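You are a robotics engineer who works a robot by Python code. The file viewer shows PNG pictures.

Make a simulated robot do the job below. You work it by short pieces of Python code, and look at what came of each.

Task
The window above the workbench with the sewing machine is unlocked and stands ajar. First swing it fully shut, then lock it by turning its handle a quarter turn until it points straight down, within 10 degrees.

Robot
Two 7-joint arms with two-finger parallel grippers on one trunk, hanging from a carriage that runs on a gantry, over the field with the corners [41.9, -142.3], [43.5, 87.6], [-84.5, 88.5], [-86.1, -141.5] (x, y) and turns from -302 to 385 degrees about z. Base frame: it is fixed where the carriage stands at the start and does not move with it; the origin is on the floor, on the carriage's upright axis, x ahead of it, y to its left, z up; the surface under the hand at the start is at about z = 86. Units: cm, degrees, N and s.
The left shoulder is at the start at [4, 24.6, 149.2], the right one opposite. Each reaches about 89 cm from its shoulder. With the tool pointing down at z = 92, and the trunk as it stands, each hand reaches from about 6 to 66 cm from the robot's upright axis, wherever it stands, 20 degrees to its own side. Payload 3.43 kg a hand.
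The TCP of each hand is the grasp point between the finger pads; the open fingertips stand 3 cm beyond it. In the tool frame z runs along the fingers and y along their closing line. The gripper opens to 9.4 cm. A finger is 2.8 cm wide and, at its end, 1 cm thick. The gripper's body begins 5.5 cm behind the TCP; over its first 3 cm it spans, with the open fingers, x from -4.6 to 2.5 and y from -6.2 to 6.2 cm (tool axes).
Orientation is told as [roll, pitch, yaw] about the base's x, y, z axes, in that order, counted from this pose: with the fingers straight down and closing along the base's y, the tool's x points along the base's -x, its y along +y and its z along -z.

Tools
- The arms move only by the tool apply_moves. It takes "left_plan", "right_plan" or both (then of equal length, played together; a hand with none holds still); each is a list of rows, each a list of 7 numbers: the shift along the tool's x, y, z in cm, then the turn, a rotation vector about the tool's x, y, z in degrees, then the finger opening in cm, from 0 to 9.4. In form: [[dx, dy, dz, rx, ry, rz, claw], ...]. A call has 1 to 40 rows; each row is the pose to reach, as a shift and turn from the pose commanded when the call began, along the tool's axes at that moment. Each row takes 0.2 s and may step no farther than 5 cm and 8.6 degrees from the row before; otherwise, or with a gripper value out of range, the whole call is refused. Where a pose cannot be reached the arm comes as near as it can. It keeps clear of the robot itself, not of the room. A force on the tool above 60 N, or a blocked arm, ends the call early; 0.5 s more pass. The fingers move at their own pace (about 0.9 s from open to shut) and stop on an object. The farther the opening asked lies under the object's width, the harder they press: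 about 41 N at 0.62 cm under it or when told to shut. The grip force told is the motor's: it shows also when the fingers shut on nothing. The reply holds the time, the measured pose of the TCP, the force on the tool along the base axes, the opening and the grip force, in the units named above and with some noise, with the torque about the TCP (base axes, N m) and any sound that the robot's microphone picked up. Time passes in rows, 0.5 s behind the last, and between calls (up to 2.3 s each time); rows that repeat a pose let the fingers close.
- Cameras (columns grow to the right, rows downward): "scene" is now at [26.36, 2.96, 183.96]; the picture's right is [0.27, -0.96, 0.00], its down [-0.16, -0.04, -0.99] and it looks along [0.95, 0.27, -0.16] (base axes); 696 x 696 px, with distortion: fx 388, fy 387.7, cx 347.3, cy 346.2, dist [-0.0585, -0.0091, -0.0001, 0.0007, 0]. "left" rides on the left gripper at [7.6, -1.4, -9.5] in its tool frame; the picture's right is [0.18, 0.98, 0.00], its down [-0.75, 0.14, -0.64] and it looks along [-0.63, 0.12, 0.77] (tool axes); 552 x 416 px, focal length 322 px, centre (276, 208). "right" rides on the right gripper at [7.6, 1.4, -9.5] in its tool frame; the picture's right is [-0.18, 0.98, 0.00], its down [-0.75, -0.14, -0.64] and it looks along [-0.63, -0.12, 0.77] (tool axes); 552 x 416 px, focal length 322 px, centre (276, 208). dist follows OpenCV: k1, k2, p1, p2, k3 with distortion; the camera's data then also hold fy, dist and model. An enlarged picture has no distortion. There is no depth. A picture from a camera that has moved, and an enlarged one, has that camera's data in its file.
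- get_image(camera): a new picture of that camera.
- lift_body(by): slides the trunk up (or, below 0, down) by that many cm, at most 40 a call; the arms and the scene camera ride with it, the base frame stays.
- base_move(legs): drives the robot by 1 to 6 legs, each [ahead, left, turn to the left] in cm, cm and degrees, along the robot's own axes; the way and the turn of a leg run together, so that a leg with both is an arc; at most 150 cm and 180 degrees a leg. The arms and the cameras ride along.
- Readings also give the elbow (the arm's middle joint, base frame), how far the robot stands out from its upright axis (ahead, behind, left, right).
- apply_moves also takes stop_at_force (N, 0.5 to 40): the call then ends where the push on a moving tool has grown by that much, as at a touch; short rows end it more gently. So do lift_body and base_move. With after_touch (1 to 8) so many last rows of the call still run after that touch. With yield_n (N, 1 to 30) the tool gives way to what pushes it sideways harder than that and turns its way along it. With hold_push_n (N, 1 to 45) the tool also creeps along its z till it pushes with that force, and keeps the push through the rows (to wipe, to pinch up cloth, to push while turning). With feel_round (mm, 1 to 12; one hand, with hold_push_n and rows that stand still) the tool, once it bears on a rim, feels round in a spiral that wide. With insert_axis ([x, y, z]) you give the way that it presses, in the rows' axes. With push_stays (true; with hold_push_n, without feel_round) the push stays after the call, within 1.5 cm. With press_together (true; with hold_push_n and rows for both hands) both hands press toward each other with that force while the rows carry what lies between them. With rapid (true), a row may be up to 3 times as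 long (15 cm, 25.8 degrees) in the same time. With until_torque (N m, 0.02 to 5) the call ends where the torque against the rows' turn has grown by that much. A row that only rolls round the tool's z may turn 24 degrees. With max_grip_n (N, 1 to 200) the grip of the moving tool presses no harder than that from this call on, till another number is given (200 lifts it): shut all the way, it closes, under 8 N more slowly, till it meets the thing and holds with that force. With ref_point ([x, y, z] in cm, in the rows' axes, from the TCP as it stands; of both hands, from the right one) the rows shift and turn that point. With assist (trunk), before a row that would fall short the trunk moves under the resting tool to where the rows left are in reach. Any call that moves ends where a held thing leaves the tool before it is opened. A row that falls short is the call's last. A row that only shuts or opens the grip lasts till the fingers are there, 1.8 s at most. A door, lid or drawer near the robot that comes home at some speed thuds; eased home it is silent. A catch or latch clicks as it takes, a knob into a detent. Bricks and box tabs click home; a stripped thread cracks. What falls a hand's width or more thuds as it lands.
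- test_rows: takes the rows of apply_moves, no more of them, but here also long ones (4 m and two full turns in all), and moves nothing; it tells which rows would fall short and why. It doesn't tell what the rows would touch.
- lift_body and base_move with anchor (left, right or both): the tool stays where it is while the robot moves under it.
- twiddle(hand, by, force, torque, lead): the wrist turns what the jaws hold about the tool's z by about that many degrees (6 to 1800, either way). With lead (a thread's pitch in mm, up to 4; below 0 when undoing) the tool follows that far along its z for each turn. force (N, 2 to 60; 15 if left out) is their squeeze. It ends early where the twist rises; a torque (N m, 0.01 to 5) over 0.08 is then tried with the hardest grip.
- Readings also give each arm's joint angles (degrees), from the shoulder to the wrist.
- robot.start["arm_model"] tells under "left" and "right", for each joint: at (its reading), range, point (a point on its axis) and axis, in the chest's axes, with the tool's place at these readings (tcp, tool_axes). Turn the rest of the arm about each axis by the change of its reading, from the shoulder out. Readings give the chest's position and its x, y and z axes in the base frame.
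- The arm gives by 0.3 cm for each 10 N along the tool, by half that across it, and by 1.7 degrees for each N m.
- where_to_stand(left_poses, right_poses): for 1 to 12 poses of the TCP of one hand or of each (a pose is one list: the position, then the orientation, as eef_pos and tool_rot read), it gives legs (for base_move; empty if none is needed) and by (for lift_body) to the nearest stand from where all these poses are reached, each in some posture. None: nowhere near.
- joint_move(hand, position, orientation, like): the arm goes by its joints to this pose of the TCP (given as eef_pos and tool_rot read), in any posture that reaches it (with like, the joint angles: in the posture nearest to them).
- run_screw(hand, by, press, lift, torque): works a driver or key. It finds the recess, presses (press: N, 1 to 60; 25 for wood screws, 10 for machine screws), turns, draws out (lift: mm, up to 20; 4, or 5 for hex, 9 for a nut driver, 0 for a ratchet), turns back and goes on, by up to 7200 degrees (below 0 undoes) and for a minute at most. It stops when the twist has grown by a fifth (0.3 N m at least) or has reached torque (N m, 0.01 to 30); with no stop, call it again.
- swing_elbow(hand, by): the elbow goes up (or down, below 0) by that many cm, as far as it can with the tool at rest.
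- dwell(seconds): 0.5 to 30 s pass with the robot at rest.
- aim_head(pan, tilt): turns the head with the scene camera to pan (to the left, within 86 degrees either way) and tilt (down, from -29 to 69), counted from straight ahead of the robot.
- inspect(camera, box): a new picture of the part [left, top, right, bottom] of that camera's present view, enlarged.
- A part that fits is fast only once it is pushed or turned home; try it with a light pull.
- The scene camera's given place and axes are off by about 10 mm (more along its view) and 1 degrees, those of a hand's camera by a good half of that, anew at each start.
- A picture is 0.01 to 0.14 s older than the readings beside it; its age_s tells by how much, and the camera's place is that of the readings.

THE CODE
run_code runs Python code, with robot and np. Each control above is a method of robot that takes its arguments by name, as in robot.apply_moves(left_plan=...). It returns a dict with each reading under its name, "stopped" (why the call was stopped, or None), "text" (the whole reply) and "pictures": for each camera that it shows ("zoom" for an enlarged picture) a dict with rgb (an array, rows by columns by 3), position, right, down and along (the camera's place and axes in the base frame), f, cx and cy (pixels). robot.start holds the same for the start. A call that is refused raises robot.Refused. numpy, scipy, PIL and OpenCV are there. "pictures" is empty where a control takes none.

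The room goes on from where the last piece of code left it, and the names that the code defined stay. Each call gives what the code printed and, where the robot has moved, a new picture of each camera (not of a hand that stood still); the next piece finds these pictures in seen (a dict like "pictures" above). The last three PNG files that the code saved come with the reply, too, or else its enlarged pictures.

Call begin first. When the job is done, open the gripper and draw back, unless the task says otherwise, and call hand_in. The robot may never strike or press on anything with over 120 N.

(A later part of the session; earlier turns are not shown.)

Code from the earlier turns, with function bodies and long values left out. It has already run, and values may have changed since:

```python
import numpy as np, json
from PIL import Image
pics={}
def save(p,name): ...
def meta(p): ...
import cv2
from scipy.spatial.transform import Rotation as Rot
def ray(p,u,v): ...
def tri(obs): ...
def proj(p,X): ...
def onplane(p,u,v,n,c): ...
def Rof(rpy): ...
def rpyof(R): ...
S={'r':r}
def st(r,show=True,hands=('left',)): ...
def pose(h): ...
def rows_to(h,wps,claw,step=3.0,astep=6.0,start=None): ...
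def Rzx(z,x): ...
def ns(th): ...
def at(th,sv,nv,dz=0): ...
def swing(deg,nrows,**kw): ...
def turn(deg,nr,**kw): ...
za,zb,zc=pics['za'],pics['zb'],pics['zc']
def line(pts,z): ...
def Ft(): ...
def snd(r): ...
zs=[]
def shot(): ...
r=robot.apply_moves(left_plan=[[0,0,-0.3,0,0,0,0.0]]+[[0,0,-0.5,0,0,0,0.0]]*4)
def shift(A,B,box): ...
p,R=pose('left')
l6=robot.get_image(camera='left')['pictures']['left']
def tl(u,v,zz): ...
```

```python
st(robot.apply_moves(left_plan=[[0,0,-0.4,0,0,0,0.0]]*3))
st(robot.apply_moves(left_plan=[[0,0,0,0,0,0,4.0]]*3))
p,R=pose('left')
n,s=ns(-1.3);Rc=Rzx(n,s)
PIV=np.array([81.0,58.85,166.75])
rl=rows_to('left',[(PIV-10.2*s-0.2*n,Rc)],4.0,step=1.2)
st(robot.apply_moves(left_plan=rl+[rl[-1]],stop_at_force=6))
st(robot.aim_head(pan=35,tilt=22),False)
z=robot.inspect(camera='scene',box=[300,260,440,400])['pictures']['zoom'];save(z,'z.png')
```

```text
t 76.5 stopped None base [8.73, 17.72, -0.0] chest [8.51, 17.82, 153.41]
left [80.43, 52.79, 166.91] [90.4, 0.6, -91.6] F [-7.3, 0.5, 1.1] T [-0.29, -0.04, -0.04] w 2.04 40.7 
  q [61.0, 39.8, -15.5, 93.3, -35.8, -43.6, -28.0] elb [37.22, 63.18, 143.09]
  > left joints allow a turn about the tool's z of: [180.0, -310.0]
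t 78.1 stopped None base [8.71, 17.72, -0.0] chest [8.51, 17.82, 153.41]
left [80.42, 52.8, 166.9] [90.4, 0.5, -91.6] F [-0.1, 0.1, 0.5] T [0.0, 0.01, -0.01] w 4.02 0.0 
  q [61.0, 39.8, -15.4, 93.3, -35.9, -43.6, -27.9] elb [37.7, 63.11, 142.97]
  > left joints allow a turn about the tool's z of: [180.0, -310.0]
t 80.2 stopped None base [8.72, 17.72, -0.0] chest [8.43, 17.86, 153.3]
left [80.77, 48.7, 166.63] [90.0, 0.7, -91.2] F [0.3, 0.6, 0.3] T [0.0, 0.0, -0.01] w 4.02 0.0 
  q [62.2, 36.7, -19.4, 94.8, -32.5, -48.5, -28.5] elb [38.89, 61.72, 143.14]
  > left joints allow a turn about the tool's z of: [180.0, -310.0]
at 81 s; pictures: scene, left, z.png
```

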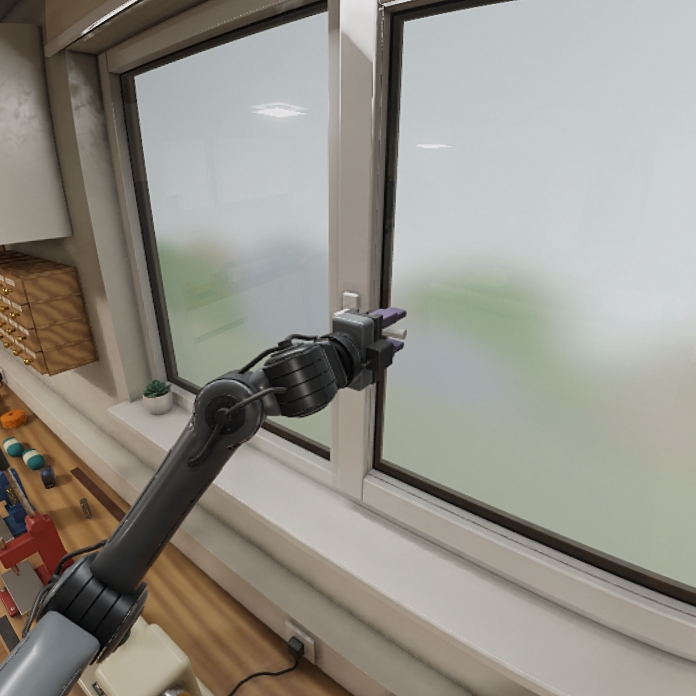

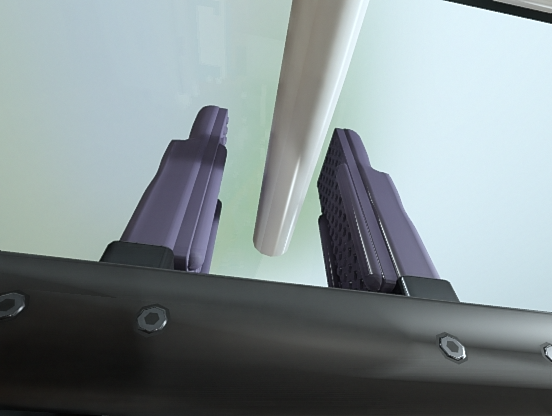

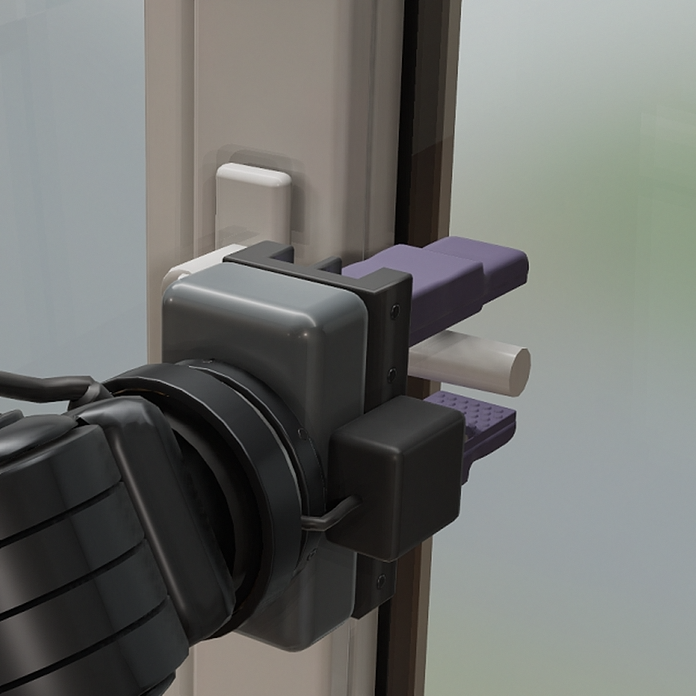

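```python
st(robot.apply_moves(left_plan=[[0,0.15,0,0,0,0,0.0]]*4))
st(robot.apply_moves(left_plan=[[0,0,0.25,0,0,0,0.0]]*3))
def info():
    r=S['r'];p,R=pose('left');F=np.array(r['left_force']);T=np.array(r['left_torque'])
    d=p-PIV;phi=np.degrees(np.arctan2(-d[2],-d@s));tq=(T+np.cross(d/100,F))@n
    print('p',p,'phi %.1f'%phi,'rad %.2f'%np.hypot(d[2],d@s),'tool %.1f'%np.degrees(np.arctan2(R[2,0],R[:,0]@s)),'Ft',Ft(),'Tt',(R.T@T).round(2),'tq %.2f'%tq,'w',r['left_gripper_width'],r['stopped'],snd(r))
    return phi,tq
phi0,_=info()
for i in range(10):
    r=robot.apply_moves(left_plan=[[0,-0.15,0,0,0,0,0.0]]+[[0,-0.3,0,0,0,0,0.0]]*3);st(r,False)
    phi,tq=info()
    if phi-phi0>4 or abs(tq)>3.8 or r['stopped']: break
```

```text
t 82.3 stopped None base [8.71, 17.72, -0.0] chest [8.44, 17.87, 153.3]
left [80.66, 48.65, 166.8] [90.1, 0.4, -91.2] F [0.7, -1.4, 4.2] T [0.0, -0.06, 0.08] w 2.09 40.5 
  q [62.4, 36.6, -19.3, 94.7, -32.7, -48.5, -28.4] elb [38.49, 61.59, 143.05]
  > left joints allow a turn about the tool's z of: [180.0, -310.0]
t 83.0 stopped None base [8.71, 17.72, -0.0] chest [8.41, 17.86, 153.3]
left [80.68, 48.65, 166.8] [90.1, 0.4, -91.3] F [-5.2, -0.4, 0.9] T [-0.04, -0.2, -0.04] w 2.09 41.0 
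  q [62.5, 36.6, -19.3, 94.6, -32.7, -48.4, -28.4] elb [38.49, 61.59, 143.05]
  > left joints allow a turn about the tool's z of: [180.0, -310.0]
p [ 80.68  48.65 166.8 ] phi -0.3 rad 10.20 tool 0.4 Ft [-0.5  0.9 -5.2] Tt [-0.2  -0.04 -0.04] tq -0.13 w 2.09 None []
p [ 80.68  48.65 166.8 ] phi -0.3 rad 10.20 tool 0.3 Ft [ 0.9  4.2 -7.4] Tt [ 0.11 -0.16 -0.05] tq -0.48 w 2.09 None []
p [ 80.68  48.65 166.8 ] phi -0.3 rad 10.20 tool 0.3 Ft [-2.   9.5 -3.9] Tt [ 0.08  0.28 -0.09] tq -1.06 w 2.09 None []
p [ 80.68  48.65 166.79] phi -0.2 rad 10.20 tool 0.3 Ft [-1.9 14.4 -3. ] Tt [ 0.18 -0.01 -0.09] tq -1.56 w 2.09 None []
p [ 80.68  48.65 166.79] phi -0.2 rad 10.20 tool 0.2 Ft [ 0.1 20.6 -0.8] Tt [ 0.18  0.02 -0.01] tq -2.12 w 2.09 None []
p [ 80.69  48.65 166.79] phi -0.2 rad 10.20 tool 0.2 Ft [-0.2 25.   0.1] Tt [ 0.17  0.07 -0.01] tq -2.56 w 2.09 None []
p [ 80.69  48.65 166.77] phi -0.1 rad 10.20 tool 0.2 Ft [-3.4 30.3  1.7] Tt [0.14 0.1  0.09] tq -3.00 w 2.09 None []
p [ 80.75  48.65 166.73] phi 0.1 rad 10.20 tool 0.6 Ft [-4.  33.6  1. ] Tt [0.06 0.01 0.34] tq -3.09 w 2.12 None []
p [ 80.65  48.76 166.44] phi 1.8 rad 10.10 tool 1.3 Ft [-3.7 35.7  1.6] Tt [ 0.05 -0.21  0.67] tq -2.93 w 2.12 None []
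p [ 80.69  48.72 166.41] phi 1.9 rad 10.14 tool 1.7 Ft [-5.1 38.1  2.1] Tt [-0.    0.02  0.81] tq -3.06 w 2.12 None []
p [ 80.67  48.7  166.16] phi 3.3 rad 10.17 tool 2.1 Ft [-2.2 40.6  1.2] Tt [-0.03 -0.01  1.06] tq -3.07 w 2.13 None []
at 92 s; pictures: scene, right, left
```

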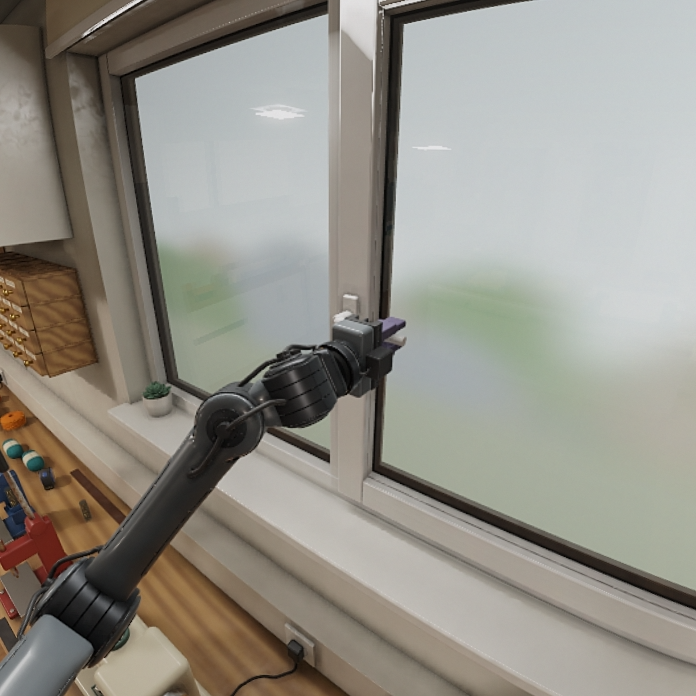

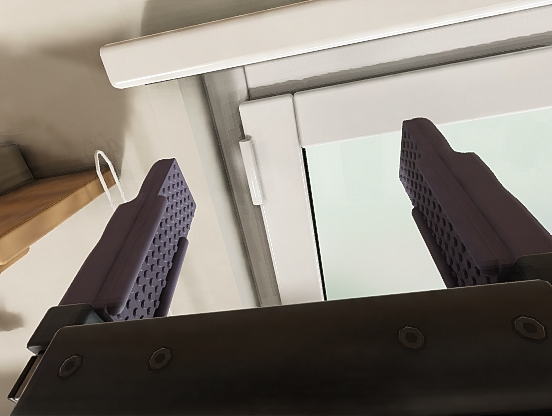

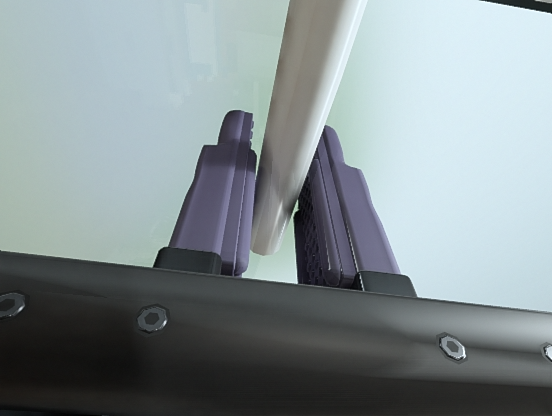

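```python
def step(dlt,push=8):
    r=S['r'];p,R=pose('left');F=R.T@r['left_force'];T=R.T@r['left_torque']
    Q=Rot.from_rotvec(n*np.radians(dlt)).as_matrix()
    dp=R.T@(PIV+Q@(p-PIV)-p)
    dp[0]+=np.clip(0.02*F[0],-0.3,0.3)
    dp[2]+=np.clip(0.02*(F[2]+push),-0.25,0.25)
    rz=dlt+np.clip(1.7*T[2],-2,2)
    rows=[[*(dp*k),0,0,rz*k,0.0] for k in (0.34,0.67,1,1,1)]
    rows=[[float(x) for x in w] for w in rows]
    r=robot.apply_moves(left_plan=rows);st(r,False)
    return info()
phi,tq=step(0.5)
for i in range(8):
    phi,tq=step(5)
    if abs(tq)>4.3 or S['r']['stopped'] or np.linalg.norm(S['r']['left_force'])>48: break
print(S['r']['left_joint angles'],S['r']['left_elbow'])
```

```text
p [ 80.7   48.7  166.03] phi 4.1 rad 10.18 tool 3.6 Ft [-0.7 38.7 -3.1] Tt [-0.22  0.3   0.84] tq -3.11 w 2.13 None []
p [ 80.68  48.9  165.11] phi 9.4 rad 10.09 tool 9.7 Ft [ 4.6 36.2 -2.9] Tt [ 0.11 -0.25  0.71] tq -2.92 w 2.14 None []
p [ 80.71  49.   164.19] phi 14.6 rad 10.18 tool 15.5 Ft [ 5.8 34.4 -7.6] Tt [ 0.08 -0.28  0.49] tq -2.99 w 2.13 None []
p [ 80.75  49.35 163.25] phi 20.2 rad 10.13 tool 21.6 Ft [ 8.3 34.9 -4.6] Tt [0.08 0.03 0.46] tq -3.08 w 2.13 None []
p [ 80.71  49.62 162.58] phi 24.3 rad 10.13 tool 26.6 Ft [ 11.5  31.1 -10.5] Tt [ 0.06 -0.25  0.12] tq -3.04 w 2.13 None []
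p [ 80.76  50.07 161.82] phi 29.3 rad 10.07 tool 31.9 Ft [ 9.9 32.8 -5.5] Tt [-0.02 -0.34  0.22] tq -3.10 w 2.13 None []
p [ 80.84  50.61 161.08] phi 34.5 rad 10.00 tool 37.3 Ft [10.7 32.1 -7.9] Tt [ 0.   -0.29  0.17] tq -3.05 w 2.13 None []
p [ 80.8   51.37 160.56] phi 39.6 rad 9.71 tool 42.6 Ft [10.7 32.2 -8.6] Tt [0.03 0.04 0.16] tq -2.99 w 2.13 None []
p [ 80.81  51.77 159.85] phi 44.3 rad 9.89 tool 48.0 Ft [ 8.2 33.5 -8.2] Tt [-0.12  0.31  0.27] tq -3.07 w 2.13 None []
[59.9, 53.1, -37.0, 97.9, -17.5, -36.6, -66.3] [32.88, 68.17, 144.37]
at 102 s; pictures: scene, left
```

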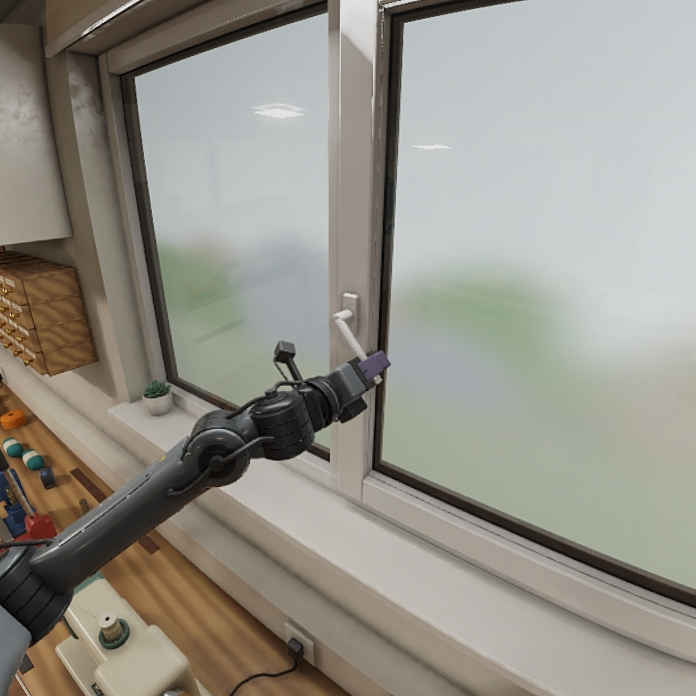

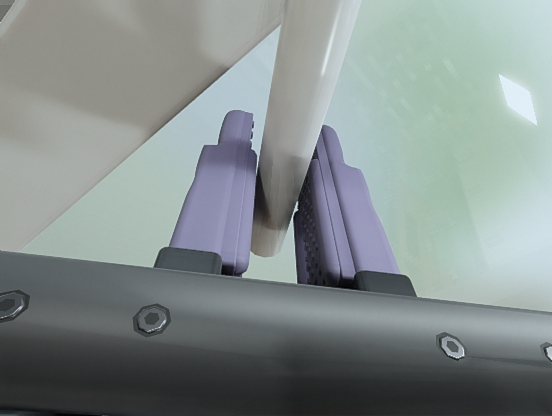

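```python
def toolang():
    p,R=pose('left');return np.degrees(np.arctan2(R[2,0],R[:,0]@s))
for i in range(8):
    if toolang()>82: break
    phi,tq=step(5)
    if abs(tq)>4.0 or S['r']['stopped'] or np.linalg.norm(S['r']['left_force'])>48: break
print(S['r']['left_joint angles'],S['r']['left_elbow'])
z=robot.inspect(camera='scene',box=[285,280,425,420])['pictures']['zoom'];save(z,'z.png')
```

```text
p [ 80.77  52.37 159.34] phi 48.8 rad 9.85 tool 53.3 Ft [13.4 30.3 -9.3] Tt [-0.05 -0.17  0.03] tq -3.01 w 2.13 None []
p [ 80.81  53.2  158.84] phi 54.4 rad 9.72 tool 58.3 Ft [10.2 29.7 -7.3] Tt [-0.14 -0.13  0.  ] tq -2.92 w 2.13 None []
p [ 80.88  53.93 158.6 ] phi 58.9 rad 9.52 tool 63.3 Ft [14.2 31.1 -5.8] Tt [0.02 0.15 0.14] tq -2.90 w 2.13 None []
p [ 80.85  54.52 158.06] phi 63.5 rad 9.71 tool 68.2 Ft [13.  28.4 -8.5] Tt [-0.24  0.03 -0.1 ] tq -2.93 w 2.13 None []
p [ 80.85  55.29 157.92] phi 68.0 rad 9.52 tool 73.3 Ft [11.8 29.7 -9.8] Tt [-0.05  0.34  0.02] tq -2.88 w 2.13 None []
p [ 80.87  56.07 157.59] phi 73.1 rad 9.57 tool 78.0 Ft [12.3 29.4 -7.2] Tt [-0.12  0.1  -0.13] tq -3.02 w 2.13 None []
p [ 80.94  56.85 157.56] phi 77.7 rad 9.41 tool 83.1 Ft [12.2 29.  -8.4] Tt [-0.11 -0.3  -0.15] tq -2.94 w 2.13 None []
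[62.7, 61.4, -45.5, 95.0, -14.4, -27.6, -96.0] [29.74, 71.17, 147.18]
at 110 s; pictures: scene, left, z.png
```

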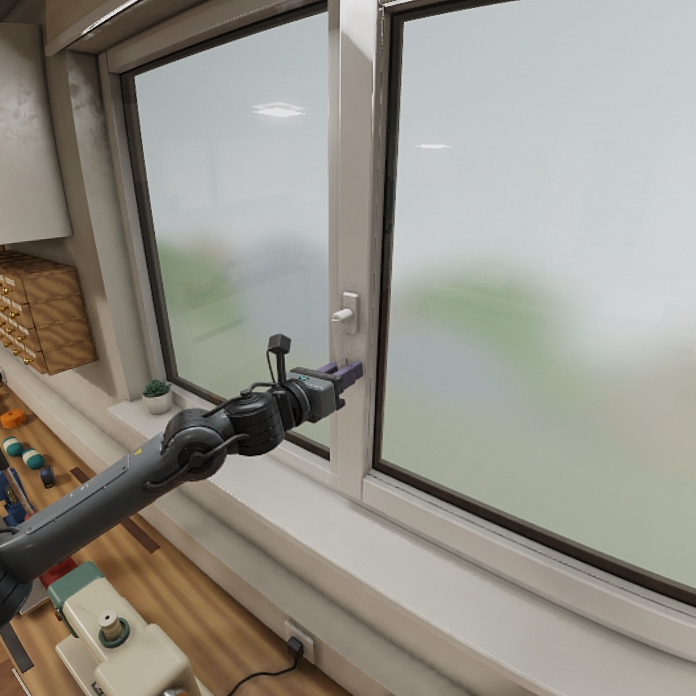

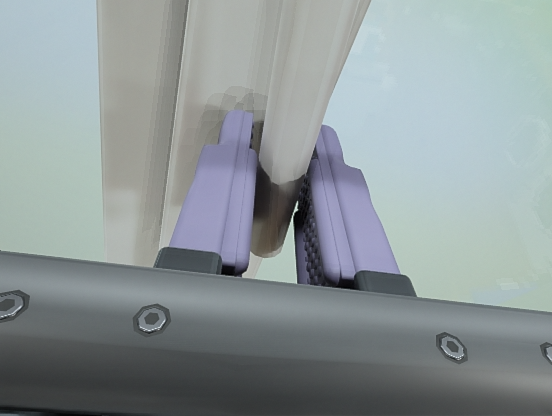

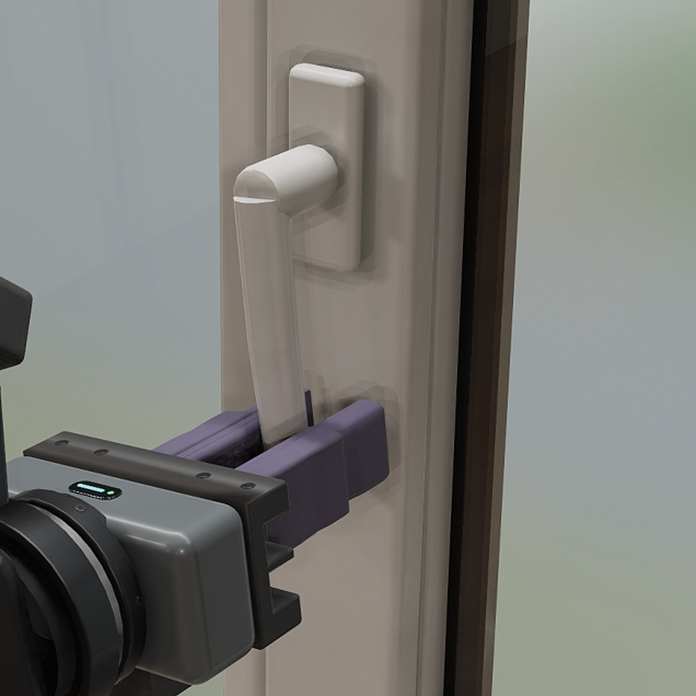

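```python
for i in range(4):
    rem=90-toolang()
    if rem<0.7: break
    phi,tq=step(min(3,rem))
    if abs(tq)>3.6 or S['r']['stopped']: break
for i in range(7):
    p,R=pose('left');F=R.T@S['r']['left_force'];T=R.T@S['r']['left_torque']
    if np.linalg.norm(F)<4: break
    dp=np.clip(0.025*F,-0.7,0.7);rz=float(np.clip(1.2*T[2],-1,1))
    r=robot.apply_moves(left_plan=[[*map(float,dp*k),0,0,rz*k,0.0] for k in (0.5,1,1,1)]);st(r,False);info()
```

```text
p [ 80.94  57.3  157.51] phi 80.5 rad 9.37 tool 85.8 Ft [10.9 27.7 -7.7] Tt [-0.    0.31 -0.04] tq -2.71 w 2.13 None []
p [ 80.84  57.82 157.57] phi 83.6 rad 9.24 tool 88.7 Ft [ 8.8 28.1 -6.8] Tt [ 0.03  0.07 -0.17] tq -2.81 w 2.13 None []
p [ 80.86  57.81 157.53] phi 83.5 rad 9.28 tool 89.7 Ft [ 8.6 29.6 -7.9] Tt [-0.01 -0.06 -0.04] tq -2.83 w 2.13 None []
p [ 80.86  57.81 157.53] phi 83.5 rad 9.28 tool 89.7 Ft [ 4.9 19.1 -3.3] Tt [-0.24  0.05 -0.07] tq -1.87 w 2.08 None []
p [ 80.85  57.8  157.53] phi 83.5 rad 9.28 tool 89.8 Ft [ 1.4  7.5 -0.7] Tt [-0.23  0.08 -0.11] tq -0.82 w 2.08 None []
p [ 80.85  57.8  157.53] phi 83.5 rad 9.28 tool 89.7 Ft [0.4 4.  0.4] Tt [-0.25  0.1  -0.08] tq -0.45 w 2.08 None []
p [ 80.85  57.8  157.53] phi 83.5 rad 9.28 tool 89.7 Ft [-0.3  4.  -1.9] Tt [-0.28 -0.01 -0.16] tq -0.52 w 2.08 None []
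p [ 80.85  57.8  157.53] phi 83.5 rad 9.28 tool 89.6 Ft [-0.1  2.7 -0.5] Tt [-0.24  0.04 -0.1 ] tq -0.35 w 2.08 None []
at 118 s; pictures: scene, left
```

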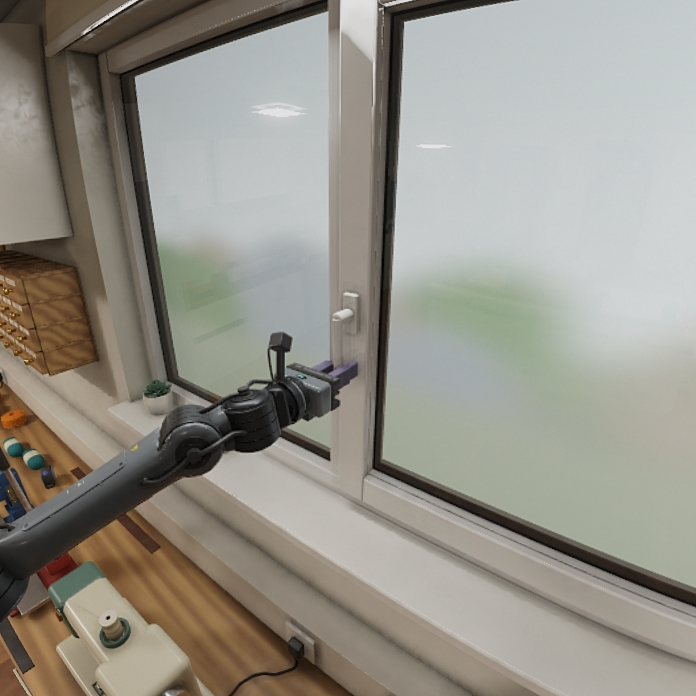

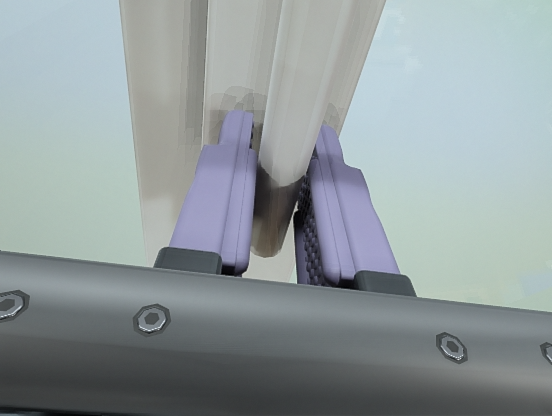

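```python
st(robot.apply_moves(left_plan=[[0,0,0,0,0,0,5.0]]*3))
p,R=pose('left')
rl=rows_to('left',[(p-5*n,R),(p-12*n+[0,0,2],R)],5.0,step=1.5)
st(robot.apply_moves(left_plan=rl,stop_at_force=8))
z=robot.inspect(camera='scene',box=[285,280,405,400])['pictures']['zoom'];save(z,'z.png');pics['fin']=z
```

```text
t 119.0 stopped None base [8.72, 17.72, -0.0] chest [8.52, 17.78, 153.24]
left [80.84, 58.06, 157.56] [98.2, 89.7, -83.0] F [-0.6, -0.7, 0.2] T [-0.01, 0.0, 0.0] w 4.99 0.0 
  q [64.0, 62.2, -46.8, 94.3, -15.1, -28.2, -101.5] elb [29.93, 71.0, 147.27]
  > left joints allow a turn about the tool's z of: [80.0, -360.0]
t 124.4 stopped None base [8.72, 17.72, -0.0] chest [8.52, 17.78, 153.24]
left [68.98, 58.35, 159.55] [98.1, 89.7, -83.3] F [0.0, -0.5, 0.6] T [-0.02, -0.01, -0.04] w 4.99 0.1 
  q [57.5, 83.3, -41.9, 118.1, -18.2, -31.7, -84.8] elb [19.26, 75.67, 152.25]
  > left joints allow a turn about the tool's z of: [80.0, -350.0]
at 124 s; pictures: scene, left, z.png
```

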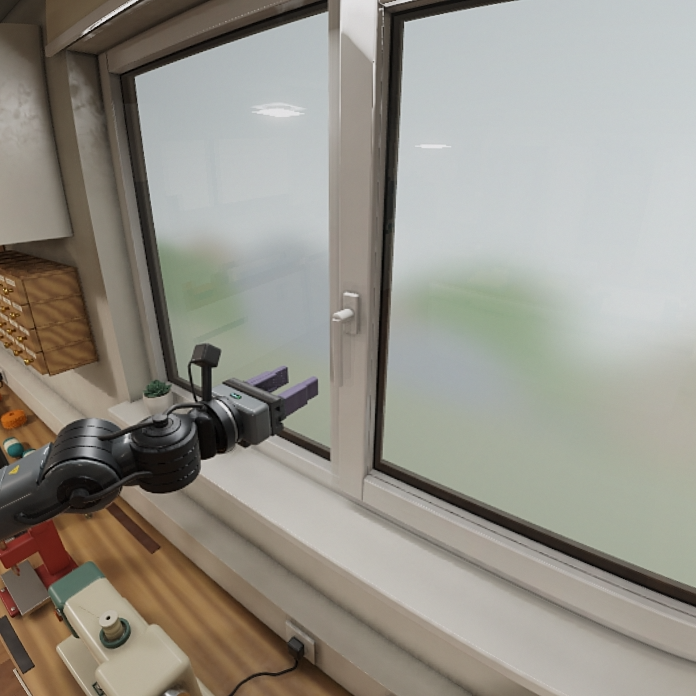

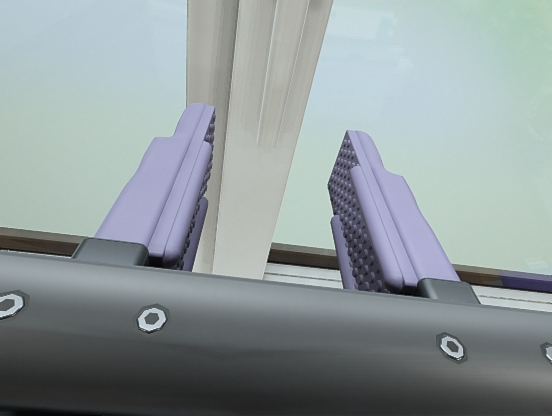

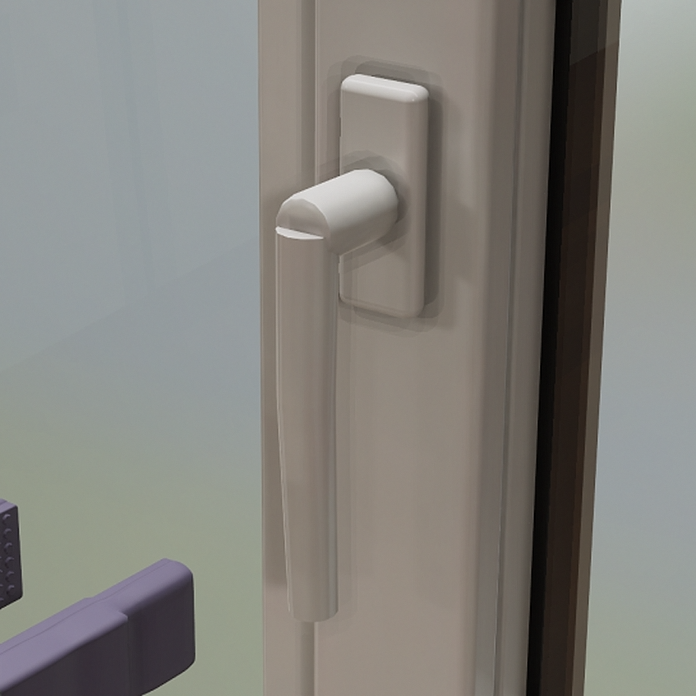

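```python
st(robot.apply_moves(left_plan=[[0,0,0,0,0,0,9.4]]*2),False)
st(robot.base_move(legs=[[-22,0,0],[0,40,0]]),hands=('left','right'))
st(robot.aim_head(pan=0,tilt=18),False)
p=robot.get_image(camera='scene')['pictures']['scene'];u,v=proj(p,[81,58.5,162])
z=robot.inspect(camera='scene',box=[int(u-60),int(v-60),int(u+60),int(v+60)])['pictures']['zoom'];save(z,'z.png');pics['fin2']=z;print(meta(z))
```

```text
t 129.6 stopped None base [-13.07, 58.34, -0.5] chest [-13.48, 58.56, 153.4]
left [46.97, 99.1, 159.57] [94.6, 89.7, -86.7] F [0.0, 0.1, -0.6] T [0.03, -0.01, 0.01] w 9.39 0.1 
  q [57.5, 83.3, -41.9, 118.1, -18.2, -31.7, -84.9] elb [-2.57, 116.45, 151.95]
right [36.29, 36.13, 128.15] [0.3, -75.1, -0.6] F [0.2, -0.1, -0.2] T [-0.01, 0.01, 0.03] w 9.43 0.1 
  q [47.5, 57.0, -97.0, 129.4, 68.0, -53.5, 31.2] elb [5.5, 7.01, 138.67]
{'position': array([ 13.32,  58.38, 186.43]), 'right': array([-0.0056, -1.    ,  0.    ]), 'down': array([-0.311 ,  0.0018, -0.9504]), 'along': array([ 0.9504, -0.0054, -0.311 ]), 'f': 2239.9, 'cx': 367.5, 'cy': 285.1, 'age_s': 0.115}
at 131 s; pictures: scene, right, left, z.png
```

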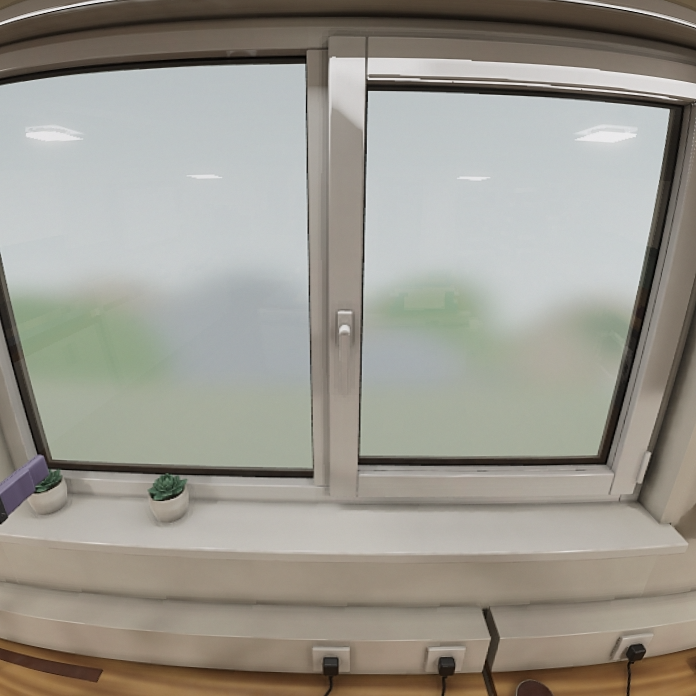

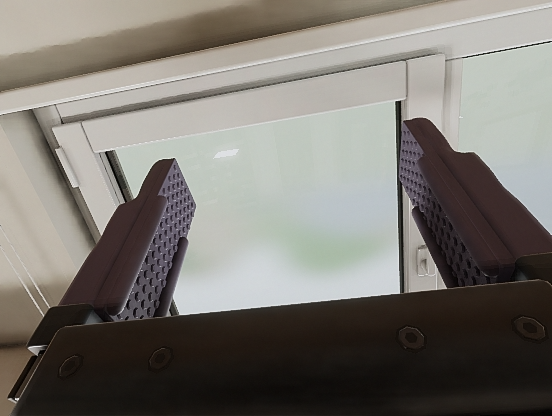

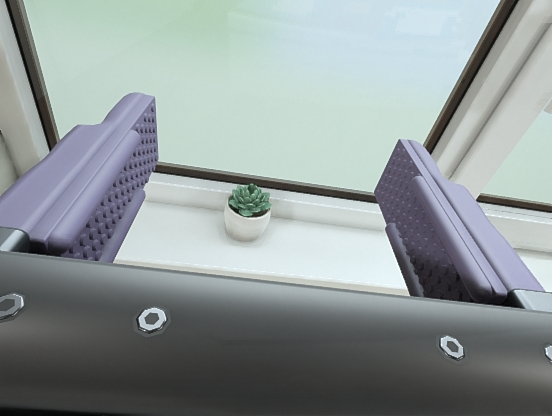

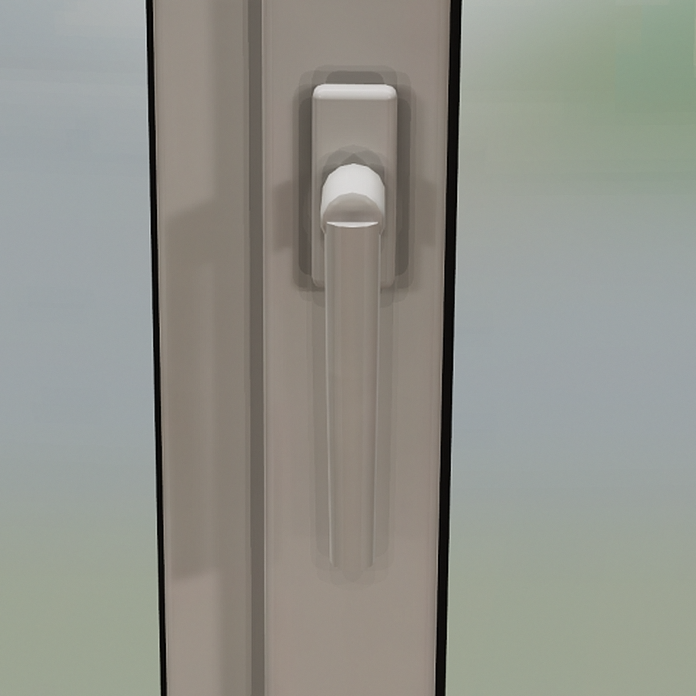

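Request:
hand_in()

```text
Handed in.
```

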